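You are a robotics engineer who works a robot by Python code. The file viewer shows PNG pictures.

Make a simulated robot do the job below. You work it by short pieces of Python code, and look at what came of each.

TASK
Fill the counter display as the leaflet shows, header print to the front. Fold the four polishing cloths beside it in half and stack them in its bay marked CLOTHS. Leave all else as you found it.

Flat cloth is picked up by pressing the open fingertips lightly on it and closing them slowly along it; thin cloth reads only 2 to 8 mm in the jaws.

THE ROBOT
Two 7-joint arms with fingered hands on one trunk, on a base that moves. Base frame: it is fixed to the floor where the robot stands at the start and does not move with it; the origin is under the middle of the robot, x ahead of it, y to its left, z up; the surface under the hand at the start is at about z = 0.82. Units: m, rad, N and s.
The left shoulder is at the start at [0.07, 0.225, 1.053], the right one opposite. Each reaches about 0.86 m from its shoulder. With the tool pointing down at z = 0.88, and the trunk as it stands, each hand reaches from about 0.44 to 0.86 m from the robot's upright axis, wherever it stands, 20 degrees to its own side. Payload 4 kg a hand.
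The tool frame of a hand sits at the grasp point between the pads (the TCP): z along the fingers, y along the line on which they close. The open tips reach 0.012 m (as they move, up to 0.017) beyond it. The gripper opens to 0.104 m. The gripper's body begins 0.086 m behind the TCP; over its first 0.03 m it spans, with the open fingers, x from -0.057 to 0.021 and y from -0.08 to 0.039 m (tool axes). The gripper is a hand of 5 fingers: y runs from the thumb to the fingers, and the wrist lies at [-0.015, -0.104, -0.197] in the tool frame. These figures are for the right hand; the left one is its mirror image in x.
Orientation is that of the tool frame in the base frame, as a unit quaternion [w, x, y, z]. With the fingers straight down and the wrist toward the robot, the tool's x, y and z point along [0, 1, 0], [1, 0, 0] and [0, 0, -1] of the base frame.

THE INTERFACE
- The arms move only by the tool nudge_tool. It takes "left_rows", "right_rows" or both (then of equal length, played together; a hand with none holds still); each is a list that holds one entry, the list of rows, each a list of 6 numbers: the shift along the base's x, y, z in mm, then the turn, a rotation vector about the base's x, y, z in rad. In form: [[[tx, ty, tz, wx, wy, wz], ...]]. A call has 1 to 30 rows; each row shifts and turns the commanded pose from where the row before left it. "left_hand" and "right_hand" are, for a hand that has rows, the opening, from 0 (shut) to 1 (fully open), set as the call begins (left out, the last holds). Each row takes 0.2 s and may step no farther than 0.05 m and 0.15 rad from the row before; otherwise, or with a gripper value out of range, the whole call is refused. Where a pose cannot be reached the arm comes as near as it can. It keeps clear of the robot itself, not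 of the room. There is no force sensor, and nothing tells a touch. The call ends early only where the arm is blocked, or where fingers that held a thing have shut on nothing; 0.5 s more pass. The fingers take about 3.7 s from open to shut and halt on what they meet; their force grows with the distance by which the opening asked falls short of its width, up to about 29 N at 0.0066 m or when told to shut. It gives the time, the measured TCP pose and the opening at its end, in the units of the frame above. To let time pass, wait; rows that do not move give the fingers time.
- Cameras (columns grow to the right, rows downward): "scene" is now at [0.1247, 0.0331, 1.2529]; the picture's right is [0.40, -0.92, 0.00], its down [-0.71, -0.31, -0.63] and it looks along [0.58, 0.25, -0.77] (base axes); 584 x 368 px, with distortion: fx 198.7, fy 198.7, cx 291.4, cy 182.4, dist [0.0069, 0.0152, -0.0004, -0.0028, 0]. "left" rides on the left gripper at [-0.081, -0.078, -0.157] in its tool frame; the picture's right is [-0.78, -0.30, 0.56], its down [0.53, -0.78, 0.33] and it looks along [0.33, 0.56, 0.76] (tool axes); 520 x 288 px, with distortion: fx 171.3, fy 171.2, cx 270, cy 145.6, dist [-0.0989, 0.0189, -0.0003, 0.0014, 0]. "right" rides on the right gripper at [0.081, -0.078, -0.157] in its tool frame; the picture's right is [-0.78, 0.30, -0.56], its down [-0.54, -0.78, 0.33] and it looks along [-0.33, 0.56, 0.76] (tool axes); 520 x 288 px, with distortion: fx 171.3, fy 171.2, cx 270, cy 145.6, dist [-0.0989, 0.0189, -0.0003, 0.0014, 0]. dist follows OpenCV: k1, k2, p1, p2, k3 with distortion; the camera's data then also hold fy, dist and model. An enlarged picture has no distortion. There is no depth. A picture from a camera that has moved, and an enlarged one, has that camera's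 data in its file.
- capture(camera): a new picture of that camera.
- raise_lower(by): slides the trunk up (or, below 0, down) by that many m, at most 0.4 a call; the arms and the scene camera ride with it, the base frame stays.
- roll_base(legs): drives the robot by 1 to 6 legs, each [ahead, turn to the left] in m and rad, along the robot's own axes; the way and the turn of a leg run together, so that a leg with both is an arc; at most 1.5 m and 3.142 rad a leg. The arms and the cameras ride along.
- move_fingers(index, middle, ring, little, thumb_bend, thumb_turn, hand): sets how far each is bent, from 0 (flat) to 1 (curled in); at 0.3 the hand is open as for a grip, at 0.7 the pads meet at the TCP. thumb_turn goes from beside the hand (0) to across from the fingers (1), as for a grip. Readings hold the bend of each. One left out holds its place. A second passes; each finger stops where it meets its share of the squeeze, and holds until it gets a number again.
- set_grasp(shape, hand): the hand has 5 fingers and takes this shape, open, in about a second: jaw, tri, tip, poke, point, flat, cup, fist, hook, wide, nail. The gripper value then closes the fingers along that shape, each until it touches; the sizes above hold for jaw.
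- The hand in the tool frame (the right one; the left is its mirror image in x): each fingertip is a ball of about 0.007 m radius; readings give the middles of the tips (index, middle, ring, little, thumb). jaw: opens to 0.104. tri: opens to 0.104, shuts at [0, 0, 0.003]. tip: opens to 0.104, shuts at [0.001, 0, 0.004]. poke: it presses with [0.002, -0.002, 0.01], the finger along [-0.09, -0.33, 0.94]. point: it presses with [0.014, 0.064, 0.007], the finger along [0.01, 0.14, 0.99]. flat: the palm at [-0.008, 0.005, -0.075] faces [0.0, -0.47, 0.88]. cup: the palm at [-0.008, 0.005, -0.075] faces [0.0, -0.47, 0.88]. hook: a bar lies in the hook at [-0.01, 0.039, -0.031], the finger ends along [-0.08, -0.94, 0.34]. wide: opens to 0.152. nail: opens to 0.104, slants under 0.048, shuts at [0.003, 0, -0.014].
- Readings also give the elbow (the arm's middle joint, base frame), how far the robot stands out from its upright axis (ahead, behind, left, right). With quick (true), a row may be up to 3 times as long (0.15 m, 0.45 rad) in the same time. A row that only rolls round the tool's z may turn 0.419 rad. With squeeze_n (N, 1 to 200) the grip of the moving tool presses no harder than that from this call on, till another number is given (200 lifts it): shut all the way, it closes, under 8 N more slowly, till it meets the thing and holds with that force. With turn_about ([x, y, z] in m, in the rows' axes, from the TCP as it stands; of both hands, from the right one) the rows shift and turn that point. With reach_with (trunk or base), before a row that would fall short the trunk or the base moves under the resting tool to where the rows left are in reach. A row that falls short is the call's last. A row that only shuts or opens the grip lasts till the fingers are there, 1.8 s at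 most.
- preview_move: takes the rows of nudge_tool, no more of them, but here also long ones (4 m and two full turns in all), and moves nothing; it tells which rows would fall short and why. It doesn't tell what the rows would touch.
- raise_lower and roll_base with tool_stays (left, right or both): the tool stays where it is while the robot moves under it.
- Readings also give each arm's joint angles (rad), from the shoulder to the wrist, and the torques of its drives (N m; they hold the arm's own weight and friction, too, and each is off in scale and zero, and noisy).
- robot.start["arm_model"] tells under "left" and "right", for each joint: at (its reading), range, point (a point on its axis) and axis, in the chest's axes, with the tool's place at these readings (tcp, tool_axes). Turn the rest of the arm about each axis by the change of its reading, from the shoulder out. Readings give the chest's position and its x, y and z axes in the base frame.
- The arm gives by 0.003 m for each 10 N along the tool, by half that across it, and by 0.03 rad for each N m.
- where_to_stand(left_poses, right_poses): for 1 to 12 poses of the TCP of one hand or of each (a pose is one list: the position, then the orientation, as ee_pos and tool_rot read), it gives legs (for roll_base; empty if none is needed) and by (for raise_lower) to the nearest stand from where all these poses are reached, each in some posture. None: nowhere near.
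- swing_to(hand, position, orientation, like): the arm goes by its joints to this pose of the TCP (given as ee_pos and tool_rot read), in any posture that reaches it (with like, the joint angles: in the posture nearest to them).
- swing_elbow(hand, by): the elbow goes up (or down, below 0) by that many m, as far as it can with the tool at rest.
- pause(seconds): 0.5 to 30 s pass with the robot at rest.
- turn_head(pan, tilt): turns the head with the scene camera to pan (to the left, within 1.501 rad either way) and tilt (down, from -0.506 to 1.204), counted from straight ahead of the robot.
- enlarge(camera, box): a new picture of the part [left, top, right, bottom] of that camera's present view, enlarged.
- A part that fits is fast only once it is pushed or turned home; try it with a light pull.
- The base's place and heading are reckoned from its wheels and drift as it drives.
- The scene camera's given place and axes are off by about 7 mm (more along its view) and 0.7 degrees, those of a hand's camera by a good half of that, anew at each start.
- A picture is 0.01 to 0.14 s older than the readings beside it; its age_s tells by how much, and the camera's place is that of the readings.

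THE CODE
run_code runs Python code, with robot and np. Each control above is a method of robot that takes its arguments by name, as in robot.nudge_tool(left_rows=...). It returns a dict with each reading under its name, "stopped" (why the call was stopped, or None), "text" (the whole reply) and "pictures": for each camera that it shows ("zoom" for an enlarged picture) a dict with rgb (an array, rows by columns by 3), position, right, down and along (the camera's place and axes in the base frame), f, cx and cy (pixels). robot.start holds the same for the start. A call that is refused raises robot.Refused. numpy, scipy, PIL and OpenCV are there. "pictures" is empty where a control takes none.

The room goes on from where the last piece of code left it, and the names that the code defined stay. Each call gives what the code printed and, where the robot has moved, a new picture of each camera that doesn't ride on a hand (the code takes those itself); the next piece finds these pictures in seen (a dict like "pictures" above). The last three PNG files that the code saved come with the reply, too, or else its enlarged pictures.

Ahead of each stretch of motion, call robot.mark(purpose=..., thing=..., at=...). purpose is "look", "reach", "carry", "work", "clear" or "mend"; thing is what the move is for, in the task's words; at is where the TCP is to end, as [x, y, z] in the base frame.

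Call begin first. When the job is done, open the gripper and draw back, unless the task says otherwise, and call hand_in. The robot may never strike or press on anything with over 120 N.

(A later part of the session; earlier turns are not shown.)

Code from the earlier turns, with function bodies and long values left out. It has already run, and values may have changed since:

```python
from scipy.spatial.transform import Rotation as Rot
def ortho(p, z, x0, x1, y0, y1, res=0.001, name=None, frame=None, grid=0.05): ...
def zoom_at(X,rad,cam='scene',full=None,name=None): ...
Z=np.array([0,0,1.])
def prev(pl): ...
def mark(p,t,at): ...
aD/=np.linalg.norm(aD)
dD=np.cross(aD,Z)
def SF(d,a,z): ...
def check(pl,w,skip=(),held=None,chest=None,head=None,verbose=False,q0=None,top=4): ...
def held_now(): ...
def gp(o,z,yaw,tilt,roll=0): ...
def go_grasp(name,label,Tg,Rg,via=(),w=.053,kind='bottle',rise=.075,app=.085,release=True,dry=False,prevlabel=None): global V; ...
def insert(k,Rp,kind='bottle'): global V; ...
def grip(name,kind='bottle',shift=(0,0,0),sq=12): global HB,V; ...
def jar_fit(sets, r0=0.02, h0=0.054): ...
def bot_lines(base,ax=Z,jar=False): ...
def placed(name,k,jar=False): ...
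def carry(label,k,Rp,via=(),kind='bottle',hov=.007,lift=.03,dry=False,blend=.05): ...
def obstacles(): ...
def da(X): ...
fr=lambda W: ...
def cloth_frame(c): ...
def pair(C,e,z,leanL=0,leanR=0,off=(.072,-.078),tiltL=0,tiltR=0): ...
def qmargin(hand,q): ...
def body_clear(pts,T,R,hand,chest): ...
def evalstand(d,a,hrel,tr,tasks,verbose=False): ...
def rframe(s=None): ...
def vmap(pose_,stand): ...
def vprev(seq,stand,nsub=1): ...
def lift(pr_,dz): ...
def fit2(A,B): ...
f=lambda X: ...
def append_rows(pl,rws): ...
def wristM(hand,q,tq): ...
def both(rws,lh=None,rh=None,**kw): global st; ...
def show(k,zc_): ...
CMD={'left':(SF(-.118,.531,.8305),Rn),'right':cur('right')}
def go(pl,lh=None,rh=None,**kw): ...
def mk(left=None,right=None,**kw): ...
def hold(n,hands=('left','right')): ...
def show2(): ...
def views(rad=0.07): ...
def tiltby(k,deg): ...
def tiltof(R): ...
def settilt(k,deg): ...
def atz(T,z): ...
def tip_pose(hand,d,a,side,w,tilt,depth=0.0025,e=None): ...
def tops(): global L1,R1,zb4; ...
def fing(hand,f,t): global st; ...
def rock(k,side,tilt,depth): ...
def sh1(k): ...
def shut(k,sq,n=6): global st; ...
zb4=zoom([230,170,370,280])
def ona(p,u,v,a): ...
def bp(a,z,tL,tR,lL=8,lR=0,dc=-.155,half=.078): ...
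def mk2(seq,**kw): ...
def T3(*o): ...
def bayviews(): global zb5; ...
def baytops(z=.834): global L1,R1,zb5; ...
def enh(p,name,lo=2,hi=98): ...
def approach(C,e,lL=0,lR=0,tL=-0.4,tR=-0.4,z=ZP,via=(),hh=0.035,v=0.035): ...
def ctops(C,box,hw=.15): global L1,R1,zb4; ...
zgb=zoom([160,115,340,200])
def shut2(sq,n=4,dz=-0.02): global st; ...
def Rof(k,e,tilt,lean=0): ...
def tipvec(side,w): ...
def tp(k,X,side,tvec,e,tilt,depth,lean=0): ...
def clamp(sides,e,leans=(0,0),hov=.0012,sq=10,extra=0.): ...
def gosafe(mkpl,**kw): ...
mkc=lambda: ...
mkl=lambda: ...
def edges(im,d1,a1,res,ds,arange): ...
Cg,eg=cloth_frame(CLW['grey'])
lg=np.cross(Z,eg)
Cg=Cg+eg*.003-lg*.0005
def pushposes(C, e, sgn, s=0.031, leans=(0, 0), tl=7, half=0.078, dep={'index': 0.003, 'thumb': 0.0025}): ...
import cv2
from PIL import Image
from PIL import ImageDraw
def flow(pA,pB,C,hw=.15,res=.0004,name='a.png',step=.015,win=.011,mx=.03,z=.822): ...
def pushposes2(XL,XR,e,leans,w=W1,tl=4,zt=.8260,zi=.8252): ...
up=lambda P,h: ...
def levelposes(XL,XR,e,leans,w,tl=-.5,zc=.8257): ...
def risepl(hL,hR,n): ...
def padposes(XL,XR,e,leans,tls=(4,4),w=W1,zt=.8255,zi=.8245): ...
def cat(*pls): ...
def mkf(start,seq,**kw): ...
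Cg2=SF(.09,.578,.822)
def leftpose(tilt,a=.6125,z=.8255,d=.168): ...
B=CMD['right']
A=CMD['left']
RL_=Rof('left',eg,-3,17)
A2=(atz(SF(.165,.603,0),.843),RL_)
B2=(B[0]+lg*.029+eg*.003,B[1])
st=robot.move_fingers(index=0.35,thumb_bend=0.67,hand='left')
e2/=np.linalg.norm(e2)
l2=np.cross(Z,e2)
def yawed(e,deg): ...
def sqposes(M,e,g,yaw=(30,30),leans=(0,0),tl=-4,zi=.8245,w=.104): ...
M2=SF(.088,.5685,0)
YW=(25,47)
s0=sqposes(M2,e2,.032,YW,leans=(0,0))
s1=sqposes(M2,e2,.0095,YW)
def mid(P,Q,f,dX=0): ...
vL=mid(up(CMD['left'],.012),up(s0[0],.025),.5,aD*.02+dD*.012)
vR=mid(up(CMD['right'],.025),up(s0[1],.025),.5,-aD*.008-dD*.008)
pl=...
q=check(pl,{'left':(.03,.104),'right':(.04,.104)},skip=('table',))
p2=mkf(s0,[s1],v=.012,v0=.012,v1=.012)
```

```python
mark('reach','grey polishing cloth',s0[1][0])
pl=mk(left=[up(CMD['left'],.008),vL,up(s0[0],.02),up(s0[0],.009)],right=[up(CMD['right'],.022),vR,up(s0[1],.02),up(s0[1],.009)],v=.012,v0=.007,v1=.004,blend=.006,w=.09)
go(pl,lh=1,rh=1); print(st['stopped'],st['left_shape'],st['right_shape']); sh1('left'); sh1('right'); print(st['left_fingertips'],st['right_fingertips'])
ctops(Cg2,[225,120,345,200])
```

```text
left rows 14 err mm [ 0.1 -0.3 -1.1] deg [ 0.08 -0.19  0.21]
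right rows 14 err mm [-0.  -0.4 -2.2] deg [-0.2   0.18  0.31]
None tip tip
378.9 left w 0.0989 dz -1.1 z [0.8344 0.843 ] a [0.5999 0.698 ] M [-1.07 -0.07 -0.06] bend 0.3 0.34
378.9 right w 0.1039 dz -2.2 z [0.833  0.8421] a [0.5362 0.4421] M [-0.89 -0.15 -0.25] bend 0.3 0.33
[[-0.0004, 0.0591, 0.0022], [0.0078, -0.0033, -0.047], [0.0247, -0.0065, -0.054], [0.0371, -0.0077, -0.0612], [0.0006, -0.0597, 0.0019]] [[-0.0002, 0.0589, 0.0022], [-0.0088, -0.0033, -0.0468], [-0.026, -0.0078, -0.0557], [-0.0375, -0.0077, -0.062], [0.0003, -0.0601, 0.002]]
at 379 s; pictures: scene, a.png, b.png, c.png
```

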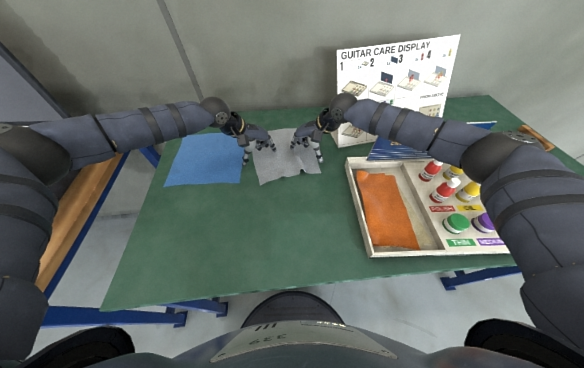

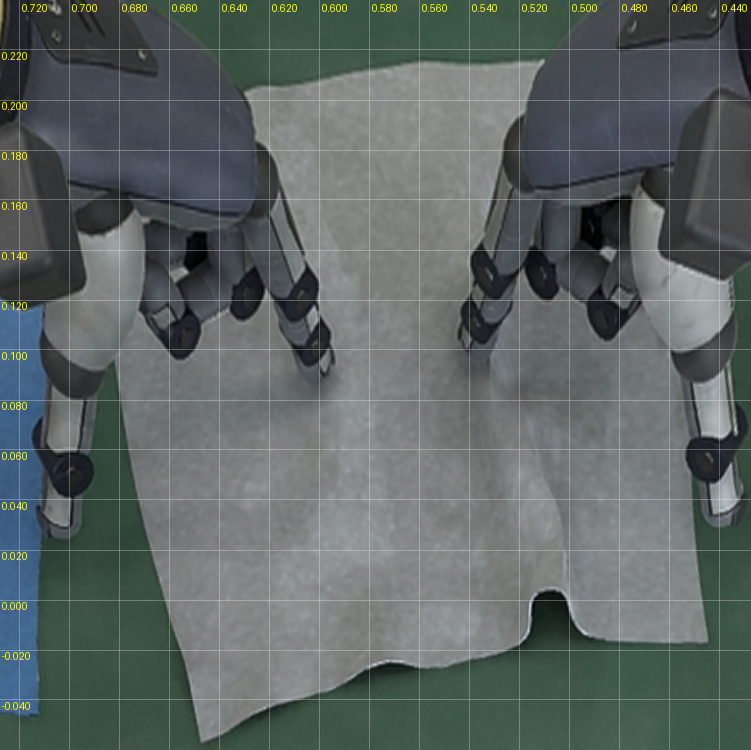

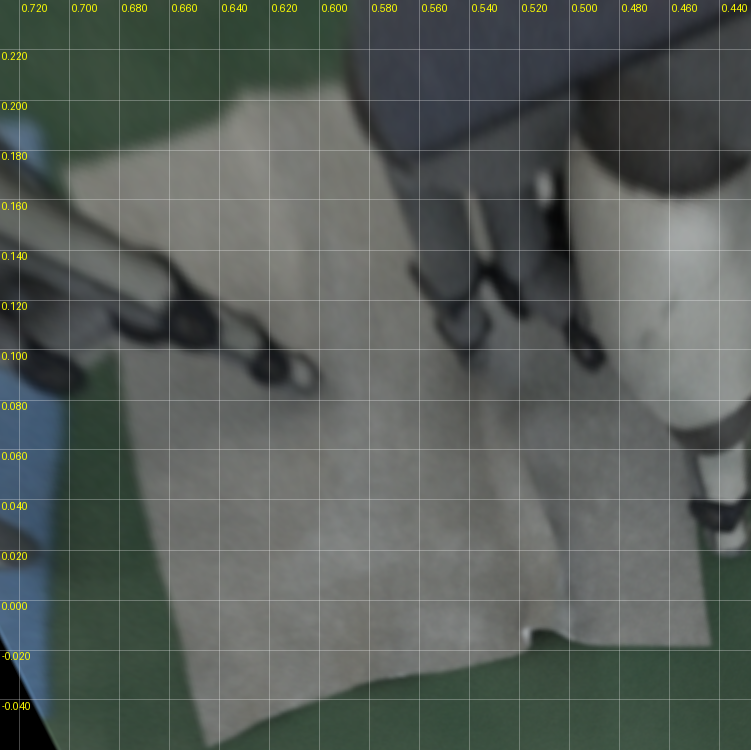

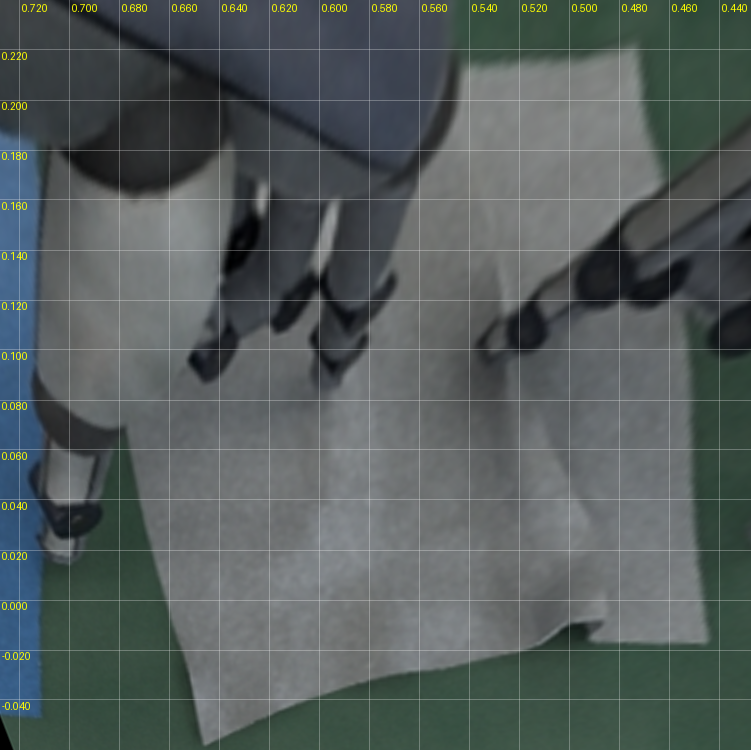

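```python
def sq2(XL,XR,e,yaw=YW,leans=(0,0),tl=-4,zi=.8245):
    RL=Rof('left',yawed(e,yaw[0]),tl,leans[0]); RR=Rof('right',yawed(e,-yaw[1]),tl,leans[1]); t=np.array([0,.059,.0022])
    return (atz(XL,zi)-RL@t,RL),(atz(XR,zi)-RR@t,RR)
M3=SF(.113,.572,0)
s0=sq2(M3+l2*.028,M3-l2*.030,e2); s1=sq2(M3+l2*.009,M3-l2*.009,e2)
pl=mk(left=[up(s0[0],.012),s0[0]],right=[up(s0[1],.013),s0[1]],v=.009,v0=.007,v1=.003,blend=.003)
q=check(pl,.104,skip=('table',)); p2=mkf(s0,[s1],v=.012,v0=.012,v1=.012); check(p2,.104,skip=('table',),q0=q)
go(pl); print(st['stopped']); sh1('left'); sh1('right')
mark('work','grey polishing cloth',s1[1][0])
go(p2); print(st['stopped']); sh1('left'); sh1('right')
ctops(Cg2,[225,120,345,200])
```

```text
left n 5 ik err 0.0002 q end [ 1.37  0.57 -1.65  1.32  1.59 -0.78 -0.25] elbow [0.79 0.99 1.11]
right n 5 ik err 0.0001 q end [ 1.28  0.39 -1.48  1.2   1.42 -0.89 -0.17] elbow [0.55 0.31 1.08]
[(0.023, 'r', 'header', 5, 'arm/held2'), (0.075, 'r', 'rail', 0, 48), (0.075, 'r', 'leafback', 5, 72), (0.078, 'r', 'leaflet', 5, 71)]
arm-arm [0.037 5.   ]
left n 2 ik err 0.0002 q end [ 1.38  0.52 -1.66  1.29  1.58 -0.78 -0.22] elbow [0.79 0.97 1.1 ]
right n 2 ik err 0.0001 q end [ 1.28  0.35 -1.49  1.2   1.39 -0.88 -0.13] elbow [0.56 0.32 1.07]
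[(0.023, 'r', 'header', 0, 'arm/held2'), (0.075, 'r', 'leafback', 0, 72), (0.078, 'r', 'leaflet', 0, 71), (0.087, 'r', 'rail', 0, 48)]
arm-arm [-0.003  2.   ]
left rows 5 err mm [-0.1 -0.4  1.5] deg [-0.23 -0.47  0.2 ]
right rows 5 err mm [0.1 0.1 1.2] deg [ 0.05 -0.34  0.32]
None
380.3 left w 0.0929 dz 1.5 z [0.8263 0.8342] a [0.5996 0.6971] M [-0.64  0.11 -0.24] bend 0.3 0.34
380.3 right w 0.1039 dz 1.2 z [0.826  0.8339] a [0.5426 0.4484] M [-0.45 -0.42 -0.04] bend 0.3 0.33
left rows 2 err mm [0.9 0.6 1.7] deg [-0.46 -0.5   0.43]
right rows 2 err mm [ 0.7 -0.9  0.5] deg [ 0.18 -0.57 -0.3 ]
None
381.4 left w 0.0912 dz 1.7 z [0.8265 0.8338] a [0.584  0.6788] M [-0.96 -0.2   0.04] bend 0.33 0.34
381.4 right w 0.096 dz 0.5 z [0.826  0.8329] a [0.5609 0.4687] M [-0.75  0.18 -0.5 ] bend 0.32 0.3
at 382 s; pictures: scene, a.png, b.png, c.png
```

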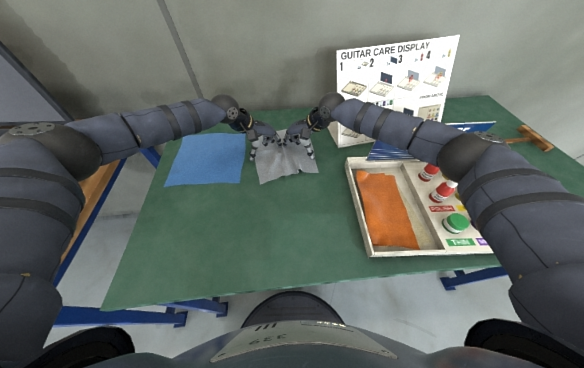

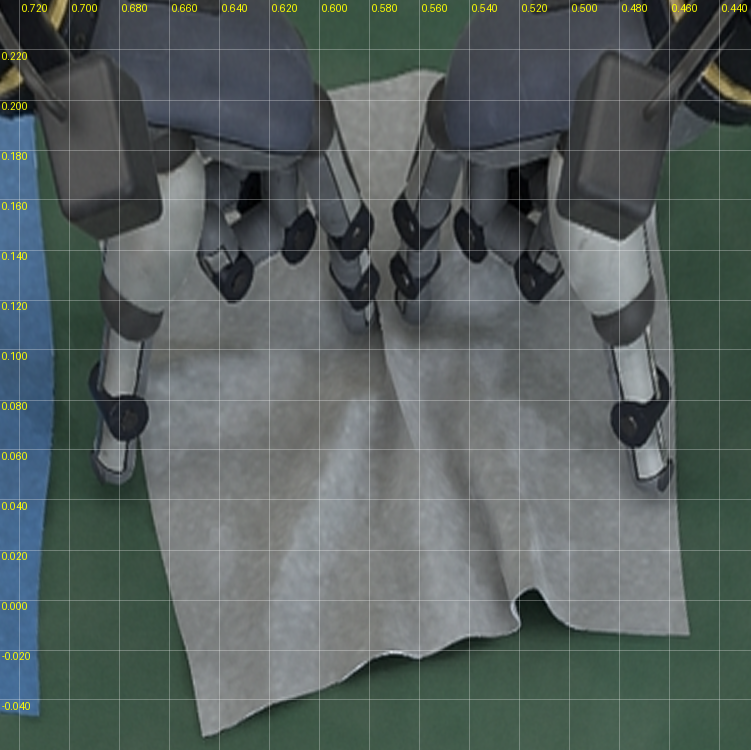

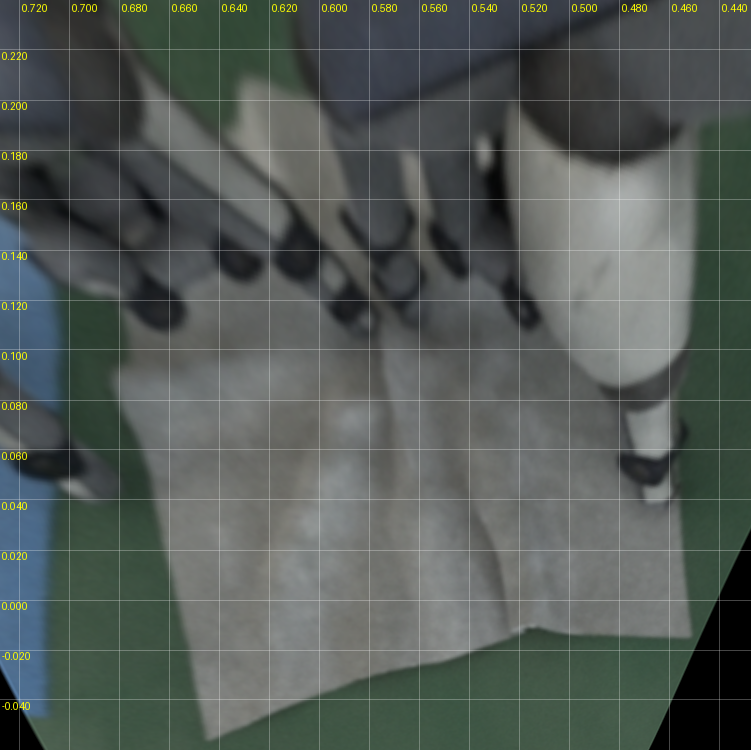

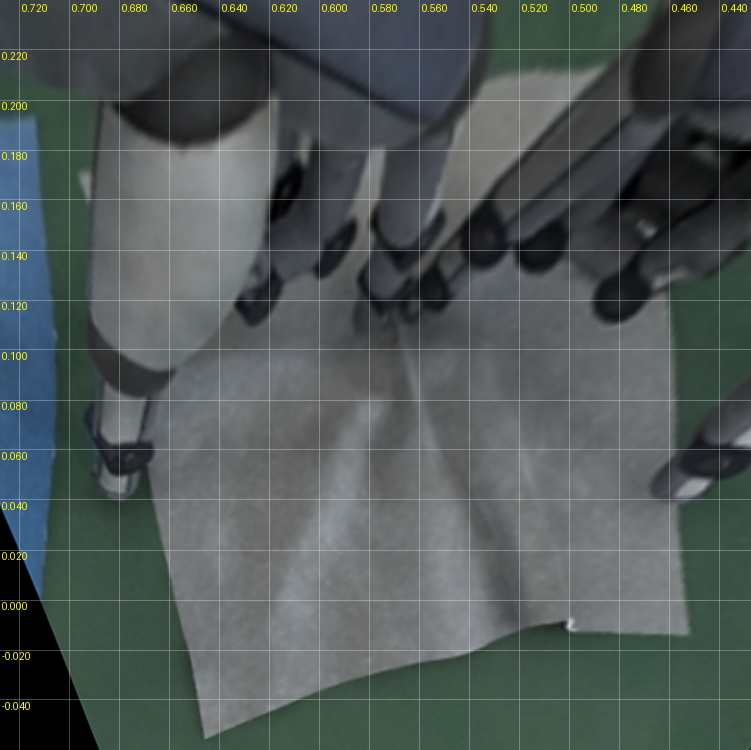

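```python
Xc=SF(.113,.572,.83)
zoom_at(Xc,.06,'scene',name='a.png'); zoom_at(Xc,.06,'right',name='b.png'); zoom_at(Xc,.06,'left',name='c.png')
```

```text
at 386 s; pictures: a.png, b.png, c.png
```

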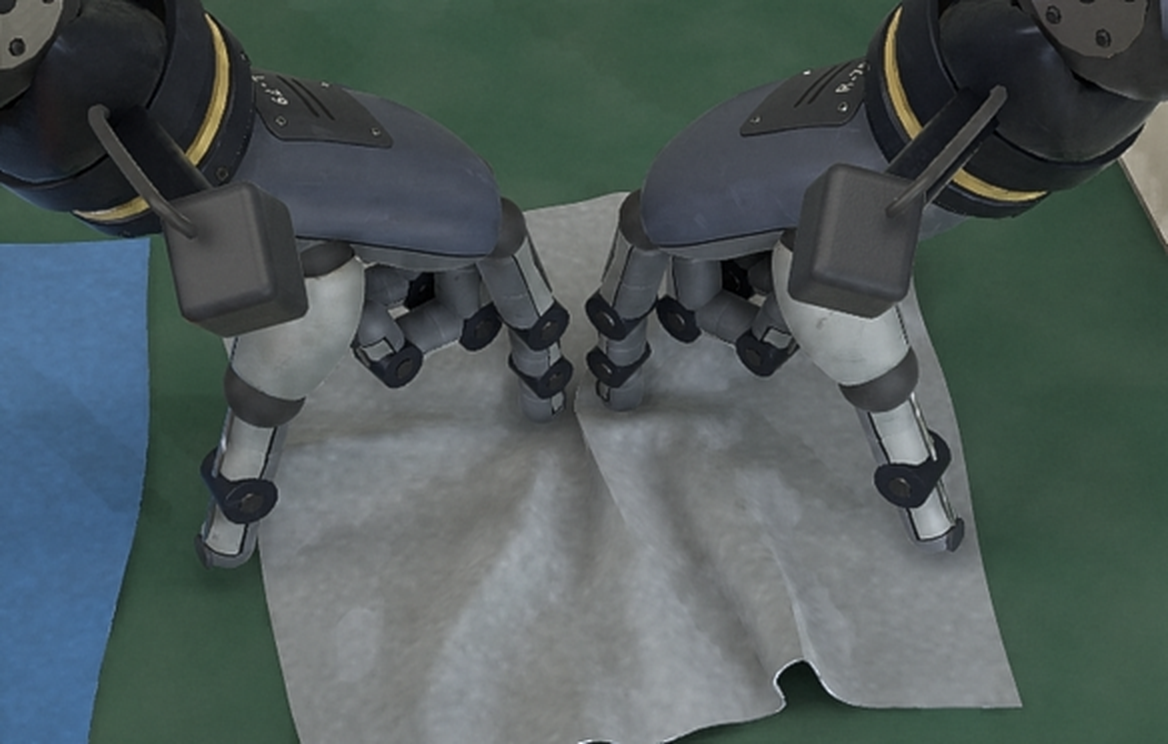

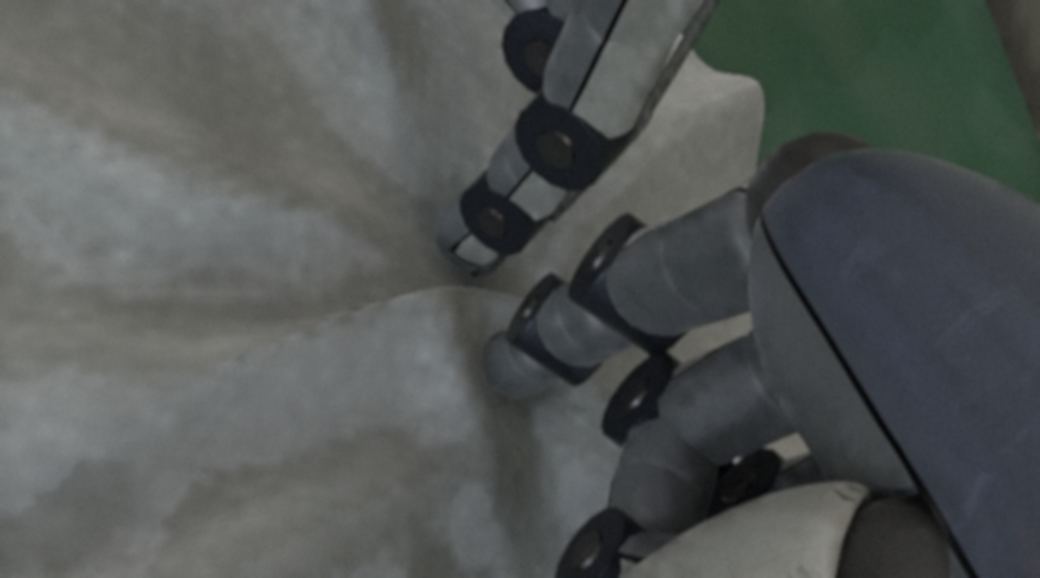

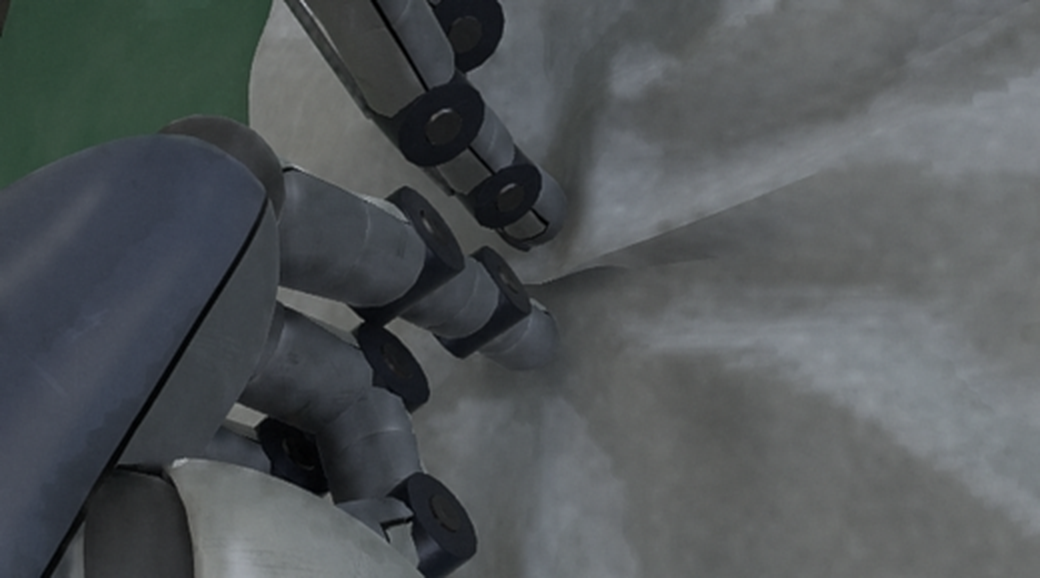

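```python
M4=SF(.160,.580,0)
for LN,YW2 in(((5,5),(25,50)),((8,8),(25,55)),((8,0),(25,60))):
    s0=sq2(M4+l2*.040,M4-l2*.040,e2,yaw=YW2,leans=LN); s1=sq2(M4+l2*.009,M4-l2*.009,e2,yaw=YW2,leans=LN)
    pl=mk(left=[up(CMD['left'],.014),up(s0[0],.016),s0[0],s1[0]],right=[up(CMD['right'],.014),up(s0[1],.016),s0[1],s1[1]],v=.012,v0=.007,v1=.003,blend=.003)
    print(LN,YW2); check(pl,.104,skip=('table',))
```

```text
(5, 5) (25, 50)
left n 10 ik err 0.0002 q end [ 1.38  0.43 -1.65  1.09  1.59 -0.78 -0.34] elbow [0.79 0.94 1.1 ]
right n 10 ik err 0.0002 q end [ 1.3   0.22 -1.49  0.99  1.33 -0.86 -0.14] elbow [0.58 0.35 1.08]
[(0.034, 'r', 'header', 7, 'arm/held3'), (0.063, 'r', 'leaflet', 7, 72), (0.07, 'r', 'leafback', 7, 72), (0.105, 'r', 'rail', 2, 48)]
arm-arm [-0.003 10.   ]
(8, 8) (25, 55)
left n 10 ik err 0.0002 q end [ 1.39  0.44 -1.68  1.14  1.51 -0.75 -0.27] elbow [0.79 0.94 1.11]
right n 10 ik err 0.0002 q end [ 1.32  0.23 -1.54  1.07  1.17 -0.86  0.09] elbow [0.58 0.35 1.08]
[(0.036, 'r', 'header', 0, 'arm/held2'), (0.079, 'r', 'leaflet', 7, 72), (0.082, 'r', 'leafback', 7, 72), (0.105, 'r', 'rail', 0, 48)]
arm-arm [-0.003 10.   ]
(8, 0) (25, 60)
left n 10 ik err 0.0002 q end [ 1.39  0.44 -1.68  1.14  1.51 -0.75 -0.27] elbow [0.79 0.94 1.11]
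right n 10 ik err 0.0002 q end [ 1.3   0.23 -1.49  1.02  1.28 -0.87  0.1 ] elbow [0.58 0.35 1.08]
[(0.036, 'r', 'header', 0, 'arm/held2'), (0.068, 'r', 'leaflet', 7, 71), (0.073, 'r', 'leafback', 7, 72), (0.105, 'r', 'rail', 0, 48)]
arm-arm [-0.004 10.   ]
at 386 s; pictures: none, as the robot has not moved
```

```python
YW2=(25,55); LN=(0,4)
s0=sq2(M4+l2*.040,M4-l2*.040,e2,yaw=YW2,leans=LN)
pl=mk(left=[up(CMD['left'],.016),up(s0[0],.020)],right=[up(CMD['right'],.016),up(s0[1],.020)],v=.012,v0=.007,v1=.005,blend=.005)
check(pl,.104,skip=('table',))
mark('reach','grey polishing cloth',s0[1][0]); go(pl); print(st['stopped']); sh1('left'); sh1('right')
ctops(Cg2,[225,120,345,200])
```

```text
left n 7 ik err 0.0001 q end [ 1.38  0.5  -1.58  1.08  1.72 -0.87 -0.46] elbow [0.79 0.96 1.11]
right n 7 ik err 0.0002 q end [ 1.33  0.3  -1.48  1.06  1.31 -0.9  -0.04] elbow [0.57 0.33 1.09]
[(0.036, 'r', 'header', 0, 'arm/held2'), (0.074, 'r', 'leaflet', 7, 71), (0.086, 'r', 'leafback', 7, 72), (0.105, 'r', 'rail', 0, 48)]
arm-arm [-0.003  0.   ]
left rows 7 err mm [-0.2 -0.3 -1. ] deg [ 0.08 -0.19  0.21]
right rows 7 err mm [ 0.3 -0.1 -2.6] deg [-0.07  0.3   0.05]
None
387.8 left w 0.0917 dz -1.0 z [0.8438 0.8523] a [0.6202 0.7168] M [-1.09  0.26 -0.37] bend 0.31 0.34
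387.8 right w 0.1001 dz -2.6 z [0.84   0.8507] a [0.5375 0.458 ] M [-0.96 -0.09 -0.3 ] bend 0.32 0.33
at 388 s; pictures: scene, a.png, b.png, c.png
```

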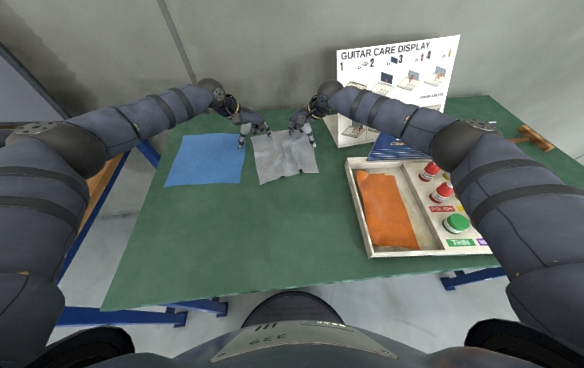

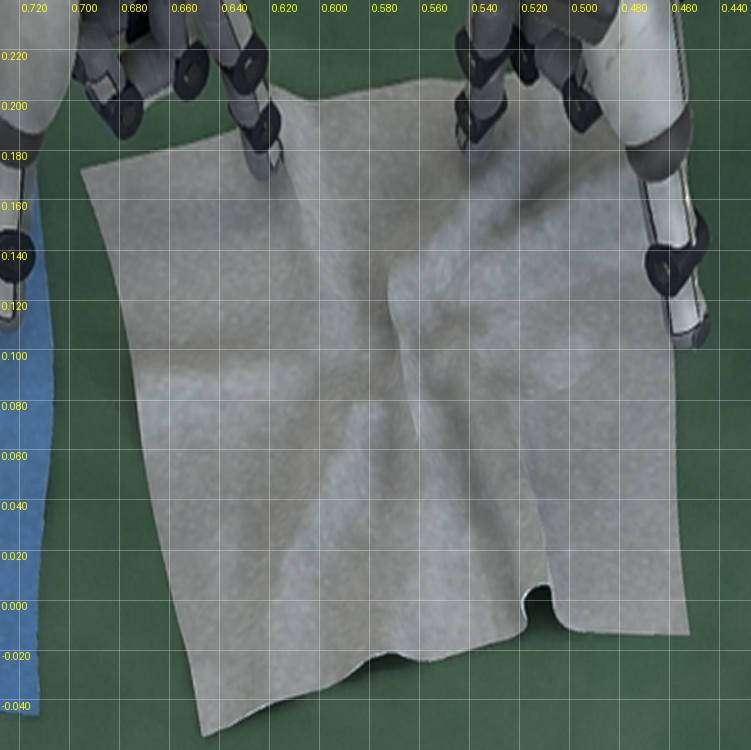

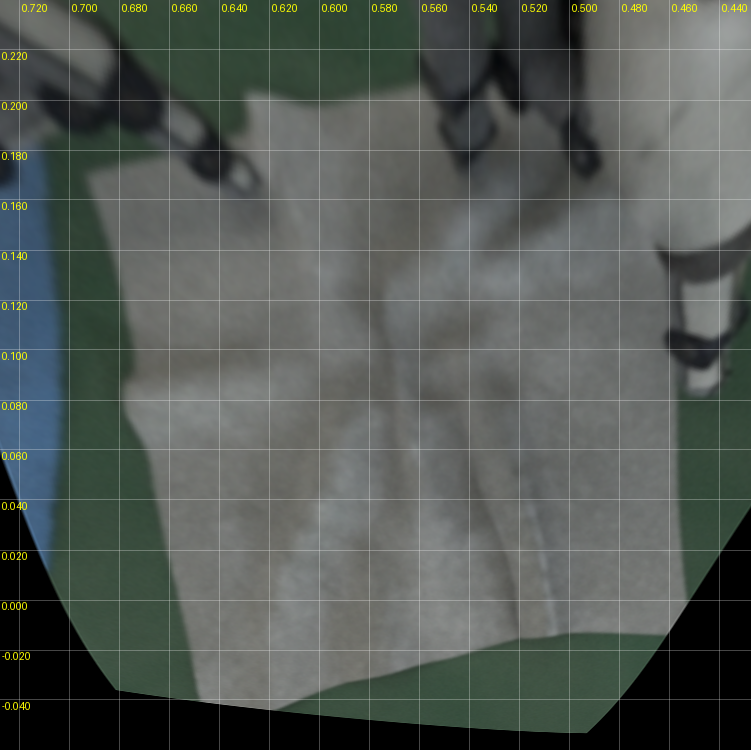

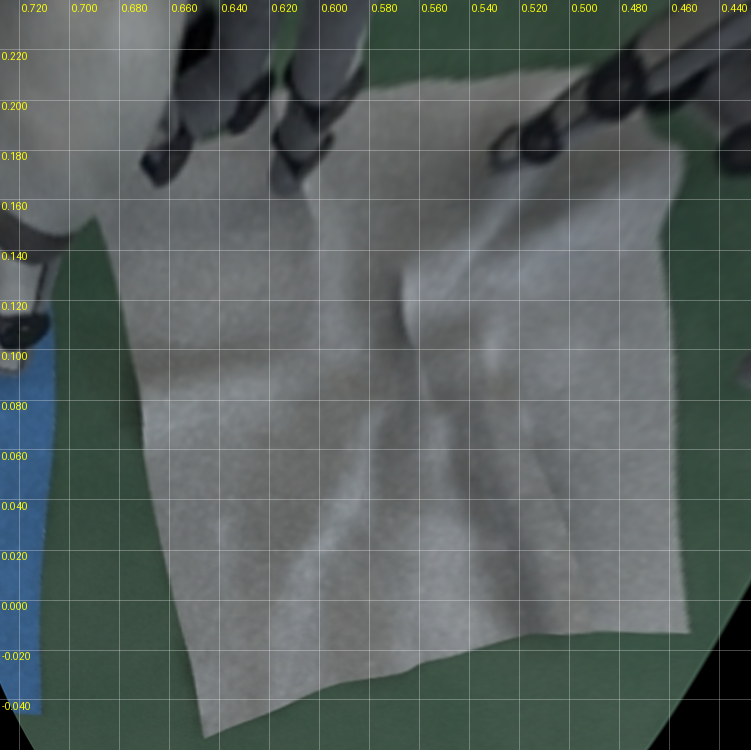

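```python
def hpim(p,C,hw=.15,res=.0004,z=.822):
    d0,a0=da(C)[0]; A=ortho(p,z,d0-hw,d0+hw,a0-hw,a0+hw,res=res,frame=fr)
    g=cv2.cvtColor(A,cv2.COLOR_RGB2GRAY).astype(np.float32); return A,cv2.GaussianBlur(g,(0,0),1.2)-cv2.GaussianBlur(g,(0,0),5)
def track(pA,CA,corn,pB,CB,us=np.arange(-.1,.101,.02),vs=(.08,.18,.3,.4,.5,.6,.7,.82,.92),name='a.png',win=.010,mx=.05,thr=.42,hw=.15,res=.0004):
    # corn NL,NR,FR,FL (d,a) in the flat picture; u: metres left of the mid-line, v: 0 near .. 1 far
    A,a=hpim(pA,CA); B,b=hpim(pB,CB); dA,aA=da(CA)[0]; dB,aB=da(CB)[0]; corn=np.array(corn); w=int(win/res); m=int(mx/res)
    I=Image.fromarray(B); dr=ImageDraw.Draw(I); out={}
    for v in vs:
        L=corn[0]+(corn[3]-corn[0])*v; R=corn[1]+(corn[2]-corn[1])*v; mdl=(L+R)/2; ul=(L-R)/np.linalg.norm(L-R)
        for u in us:
            P=mdl+ul*u; r=int((dA+hw-P[0])/res); c=int((aA+hw-P[1])/res); r2=int((dB+hw-P[0])/res); c2=int((aB+hw-P[1])/res); best=(0,)
            r0,c0=max(0,r2-m-w),max(0,c2-m-w); sr=b[r0:r2+m+w,c0:c2+m+w]
            for ang in(-15,-8,0,8,15):
                for sx in(1,.88):
                    Mx=cv2.getRotationMatrix2D((c,r),ang,1); Mx[0]*=sx; Mx[0,2]+=c*(1-sx)
                    t=cv2.warpAffine(a,Mx,a.shape[::-1])[r-w:r+w,c-w:c+w]
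                    _,s,_,lc=cv2.minMaxLoc(cv2.matchTemplate(np.clip(sr,-6,6),t,cv2.TM_CCOEFF_NORMED))
                    if s>best[0]: best=(s,c0+lc[0]+w,r0+lc[1]+w)
            if best[0]>thr:
                x,y=best[1:]; col=(255,0,0) if abs(u)<1e-6 else (255,255,0); dr.ellipse([x-2,y-2,x+2,y+2],fill=col); dr.text((x+3,y),'%d'%round(u*1000),fill=col)
                out[round(v,2),round(u*1000)]=(round(dB+hw-y*res,4),round(aB+hw-x*res,4),round(best[0],2))
    I.save(name); return out
GC=[(-0.041,0.664),(-0.021,0.427),(0.220,0.442),(0.198,0.679)]
o=track(zgb,Cg,GC,zb4,Cg2)
for v in sorted(set(k[0] for k in o)): print(v,[(k[1],o[k]) for k in o if k[0]==v and abs(k[1])<=60])
```

```text
0.08 [(-60, (np.float64(0.0352), np.float64(0.4912), 0.42)), (0, (np.float64(-0.0044), np.float64(0.5444), 0.79)), (20, (np.float64(-0.0084), np.float64(0.5628), 0.55)), (40, (np.float64(-0.0096), np.float64(0.5796), 0.64)), (60, (np.float64(-0.0192), np.float64(0.5976), 0.71))]
0.18 [(0, (np.float64(0.0212), np.float64(0.55), 0.65)), (20, (np.float64(0.0152), np.float64(0.5672), 0.71)), (40, (np.float64(0.0104), np.float64(0.5852), 0.55)), (60, (np.float64(0.004), np.float64(0.6032), 0.7))]
0.3 [(0, (np.float64(0.0476), np.float64(0.5004), 0.45)), (20, (np.float64(0.0404), np.float64(0.5736), 0.49)), (40, (np.float64(0.0384), np.float64(0.5912), 0.5))]
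0.4 [(-60, (np.float64(0.0664), np.float64(0.4948), 0.43)), (-20, (np.float64(0.088), np.float64(0.4968), 0.45)), (20, (np.float64(0.0628), np.float64(0.5772), 0.43)), (40, (np.float64(0.0632), np.float64(0.594), 0.54)), (60, (np.float64(0.0524), np.float64(0.6116), 0.51))]
0.5 [(-60, (np.float64(0.098), np.float64(0.5224), 0.57)), (0, (np.float64(0.076), np.float64(0.6032), 0.43)), (20, (np.float64(0.1216), np.float64(0.5556), 0.46)), (60, (np.float64(0.0752), np.float64(0.6148), 0.66))]
0.6 [(-60, (np.float64(0.1216), np.float64(0.5248), 0.66)), (-40, (np.float64(0.1172), np.float64(0.5432), 0.47)), (20, (np.float64(0.106), np.float64(0.5808), 0.51)), (40, (np.float64(0.1024), np.float64(0.5992), 0.63))]
0.7 [(-60, (np.float64(0.1208), np.float64(0.5068), 0.43)), (0, (np.float64(0.1576), np.float64(0.5836), 0.45)), (40, (np.float64(0.1248), np.float64(0.6048), 0.45)), (60, (np.float64(0.118), np.float64(0.6228), 0.82))]
0.82 [(-20, (np.float64(0.164), np.float64(0.5832), 0.45)), (0, (np.float64(0.1556), np.float64(0.5784), 0.74)), (40, (np.float64(0.1164), np.float64(0.6344), 0.43)), (60, (np.float64(0.144), np.float64(0.628), 0.8))]
0.92 [(-60, (np.float64(0.1796), np.float64(0.4744), 0.43)), (-20, (np.float64(0.1836), np.float64(0.5648), 0.71)), (0, (np.float64(0.178), np.float64(0.5836), 0.86)), (60, (np.float64(0.1672), np.float64(0.6324), 0.47))]
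at 388 s; pictures: a.png
```

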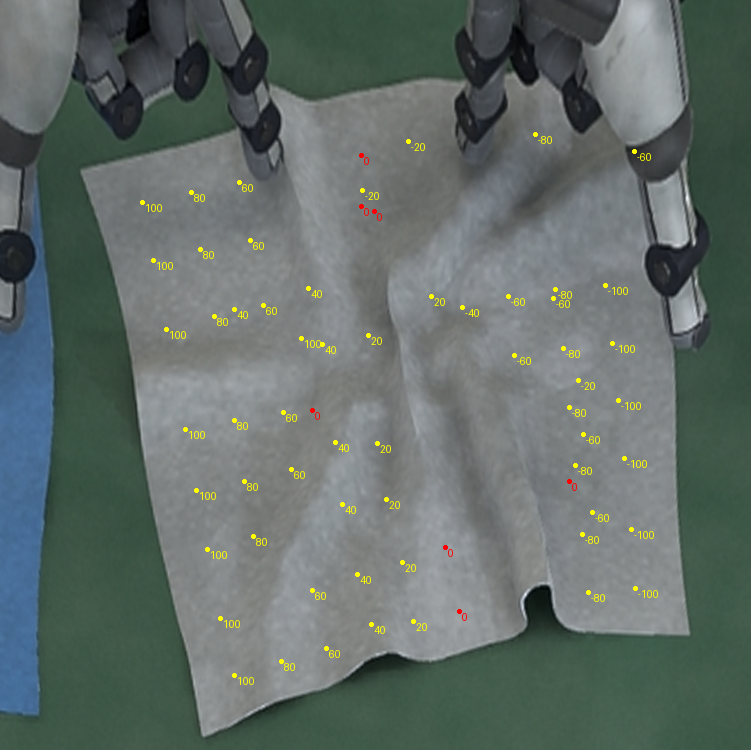

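```python
e3=dD*.182+aD*.039; e3/=np.linalg.norm(e3); l3=np.cross(Z,e3)
M4=SF(.163,.5795,0)
s0=sq2(M4+l3*.033,M4-l3*.038,e2,yaw=YW2,leans=LN,zi=.8243); s1=sq2(M4+l3*.0075,M4-l3*.0085,e2,yaw=YW2,leans=LN,zi=.8243)
pl=mk(left=[up(s0[0],.012),s0[0]],right=[up(s0[1],.012),s0[1]],v=.008,v0=.007,v1=.003,blend=.003)
p2=mkf(s0,[s1],v=.016,v0=.016,v1=.016); print(p2['left']['rows'],p2['right']['rows'])
go(pl); print(st['stopped']); sh1('left'); sh1('right')
mark('work','grey polishing cloth',s1[1][0])
go(p2); print(st['stopped']); sh1('left'); sh1('right')
Xc=atz(M4,.83)
zoom_at(Xc,.07,'scene',name='a.png'); zoom_at(Xc,.06,'right',name='b.png'); zoom_at(Xc,.06,'left',name='c.png')
```

```text
[[ -1.5316 -12.6577   0.       0.       0.       0.    ]
 [ -1.5316 -12.6577   0.       0.       0.       0.    ]] [[ 1.7718 14.6432  0.      0.      0.      0.    ]
 [ 1.7718 14.6432  0.      0.      0.      0.    ]]
left rows 4 err mm [-0.4 -0.2  1.7] deg [-0.23 -0.46  0.09]
right rows 4 err mm [0.1 0.1 1.6] deg [ 0.17 -0.39  0.08]
None
391.4 left w 0.0917 dz 1.7 z [0.8264 0.8344] a [0.6116 0.7092] M [-0.71  0.2  -0.34] bend 0.31 0.34
391.4 right w 0.1003 dz 1.6 z [0.8254 0.8339] a [0.5401 0.4599] M [-0.59 -0.4  -0.02] bend 0.32 0.33
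left rows 2 err mm [0.5 1.  2.4] deg [-0.35 -0.49  0.43]
right rows 2 err mm [ 0.9 -2.   0.9] deg [ 0.01 -0.45 -0.42]
None
392.3 left w 0.091 dz 2.4 z [0.8251 0.8346] a [0.5926 0.6849] M [-0.79 -0.03 -0.19] bend 0.35 0.34
392.3 right w 0.1039 dz 0.9 z [0.8253 0.8332] a [0.5682 0.4874] M [-0.51  0.36 -0.62] bend 0.29 0.3
at 394 s; pictures: scene, a.png, b.png, c.png
```

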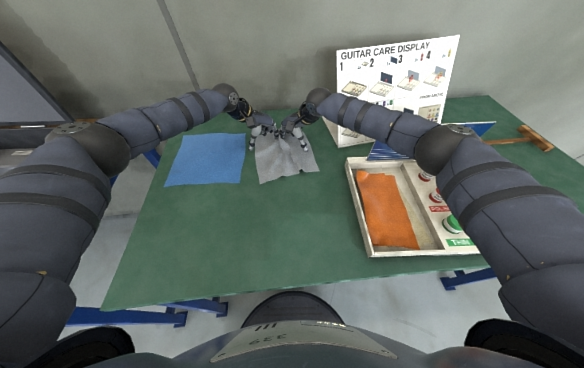

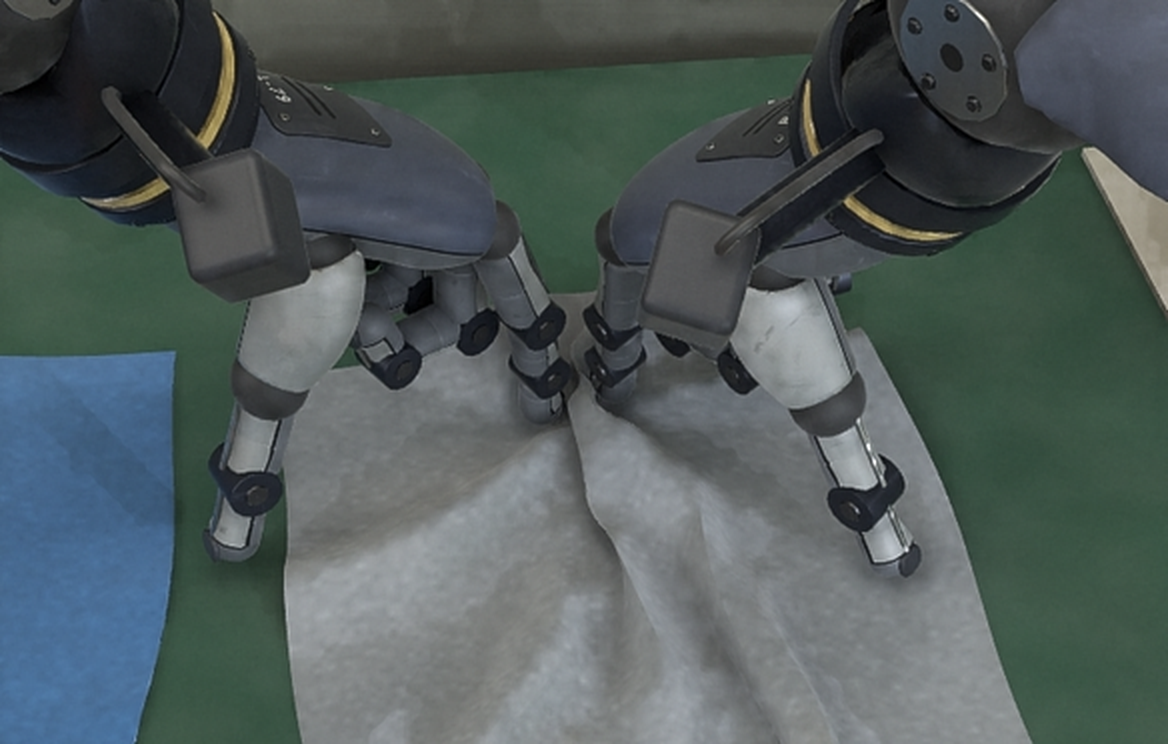

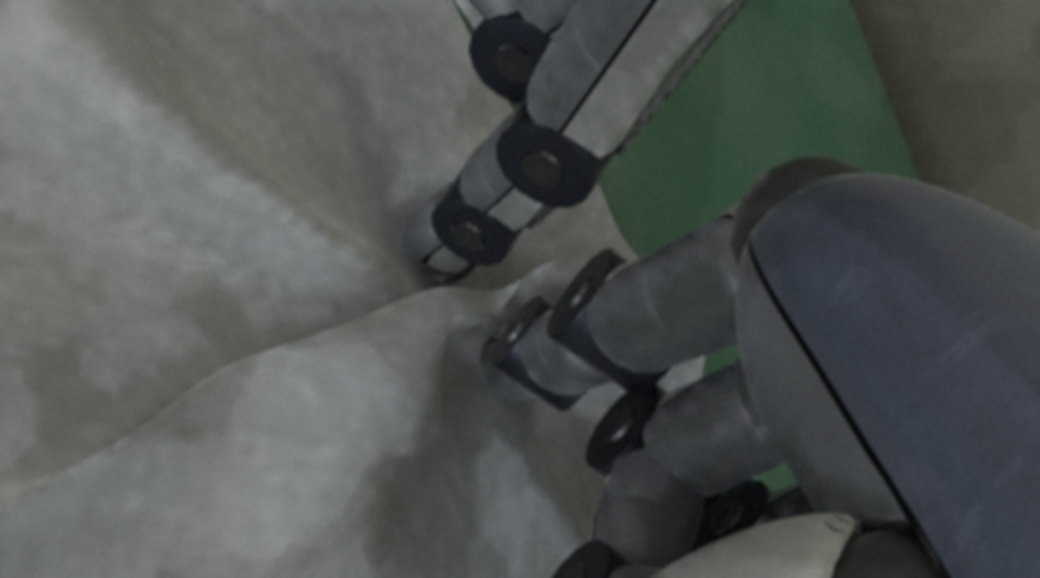

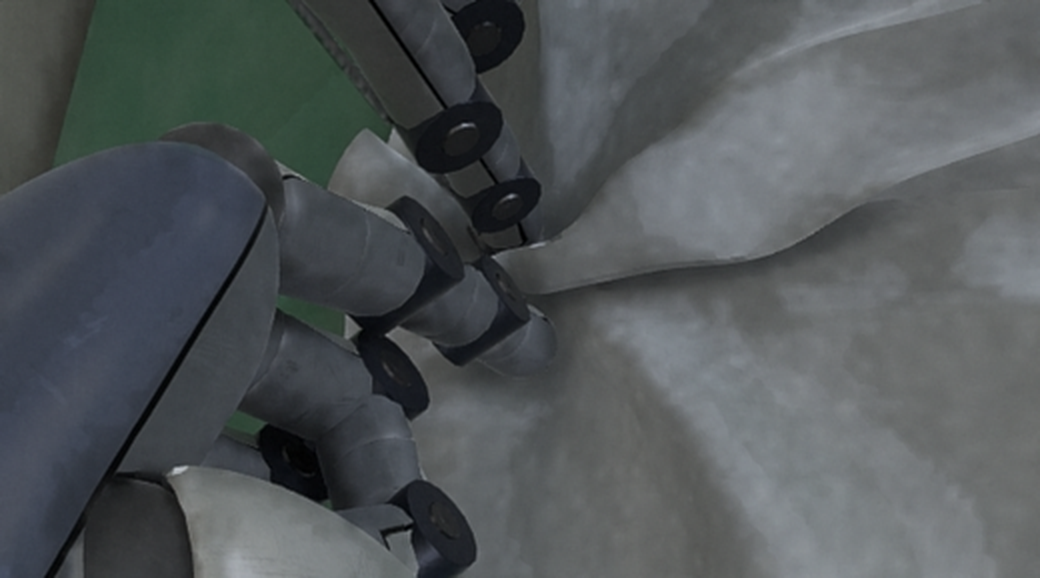

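```python
M5=SF(.010,.5475,0); YW3=(25,45)
s0=sq2(M5+l3*.038,M5-l3*.016,e2,yaw=YW3,zi=.8243)
A=CMD['left'];B=CMD['right']
vA=(A[0]+l3*.010+Z*.024,A[1]); vB=(B[0]-l3*.010+Z*.028,B[1])
pl=mk(left=[vA,up(s0[0],.028)],right=[vB,up(s0[1],.034)],v=.025,v0=.008,v1=.008,blend=.012)
check(pl,.104,skip=('table',))
mark('reach','grey polishing cloth',s0[1][0]); go(pl); print(st['stopped']); sh1('left'); sh1('right')
ctops(Cg2,[225,120,345,200]); o=track(zgb,Cg,GC,zb4,Cg2,us=np.arange(-.1,.101,.01),vs=(.08,.15,.22,.3,.5,.7,.78,.85,.92),name='b.png',thr=.5)
for v in sorted(set(k[0] for k in o)): print(v,[(k[1],)+tuple(float(x) for x in o[k]) for k in o if k[0]==v and abs(k[1])<=60])
```

```text
left n 9 ik err 0.0002 q end [ 1.46  0.74 -1.74  1.82  1.31 -0.79  0.21] elbow [0.78 1.04 1.13]
right n 9 ik err 0.0001 q end [ 1.3   0.64 -1.5   1.73  1.27 -0.94  0.14] elbow [0.5  0.25 1.09]
[(0.051, 'r', 'header', 0, 'arm/held3'), (0.069, 'r', 'wallL', 9, 48), (0.077, 'r', 'rail', 8, 48), (0.093, 'r', 'leaflet', 1, 72)]
arm-arm [-0.005  0.   ]
left rows 9 err mm [ 0.4  0.2 -0.8] deg [ 0.09 -0.31  0.2 ]
right rows 9 err mm [ 0.7 -0.  -2.1] deg [ 0.15 -0.21 -0.1 ]
None
396.1 left w 0.0958 dz -0.8 z [0.8512 0.8599] a [0.587  0.6831] M [-1.11 -0.11 -0.08] bend 0.32 0.34
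396.1 right w 0.1001 dz -2.1 z [0.855  0.8644] a [0.5283 0.4357] M [-0.83 -0.11 -0.24] bend 0.33 0.3
0.08 [(-10, -0.002, 0.5352, 0.63), (0, -0.004, 0.5444, 0.76), (10, -0.0064, 0.5536, 0.79), (20, -0.0088, 0.5628, 0.53), (40, -0.0096, 0.5796, 0.57), (60, -0.0192, 0.5976, 0.67)]
0.15 [(-10, 0.0144, 0.5384, 0.53), (0, 0.0128, 0.5476, 0.54), (10, 0.0112, 0.5568, 0.7), (20, 0.0084, 0.5656, 0.62), (30, 0.0068, 0.5744, 0.51), (50, -0.0, 0.592, 0.59), (60, -0.0028, 0.6016, 0.65)]
0.22 [(10, 0.028, 0.5608, 0.52), (20, 0.024, 0.57, 0.53)]
0.7 [(-60, 0.1436, 0.54, 0.66)]
0.78 [(-60, 0.1628, 0.5464, 0.56), (-50, 0.1592, 0.5552, 0.55)]
0.85 [(40, 0.158, 0.6024, 0.55), (50, 0.1552, 0.6112, 0.77), (60, 0.1532, 0.6204, 0.76)]
0.92 [(60, 0.1696, 0.6224, 0.79)]
at 396 s; pictures: scene, a.png, c.png, b.png
```

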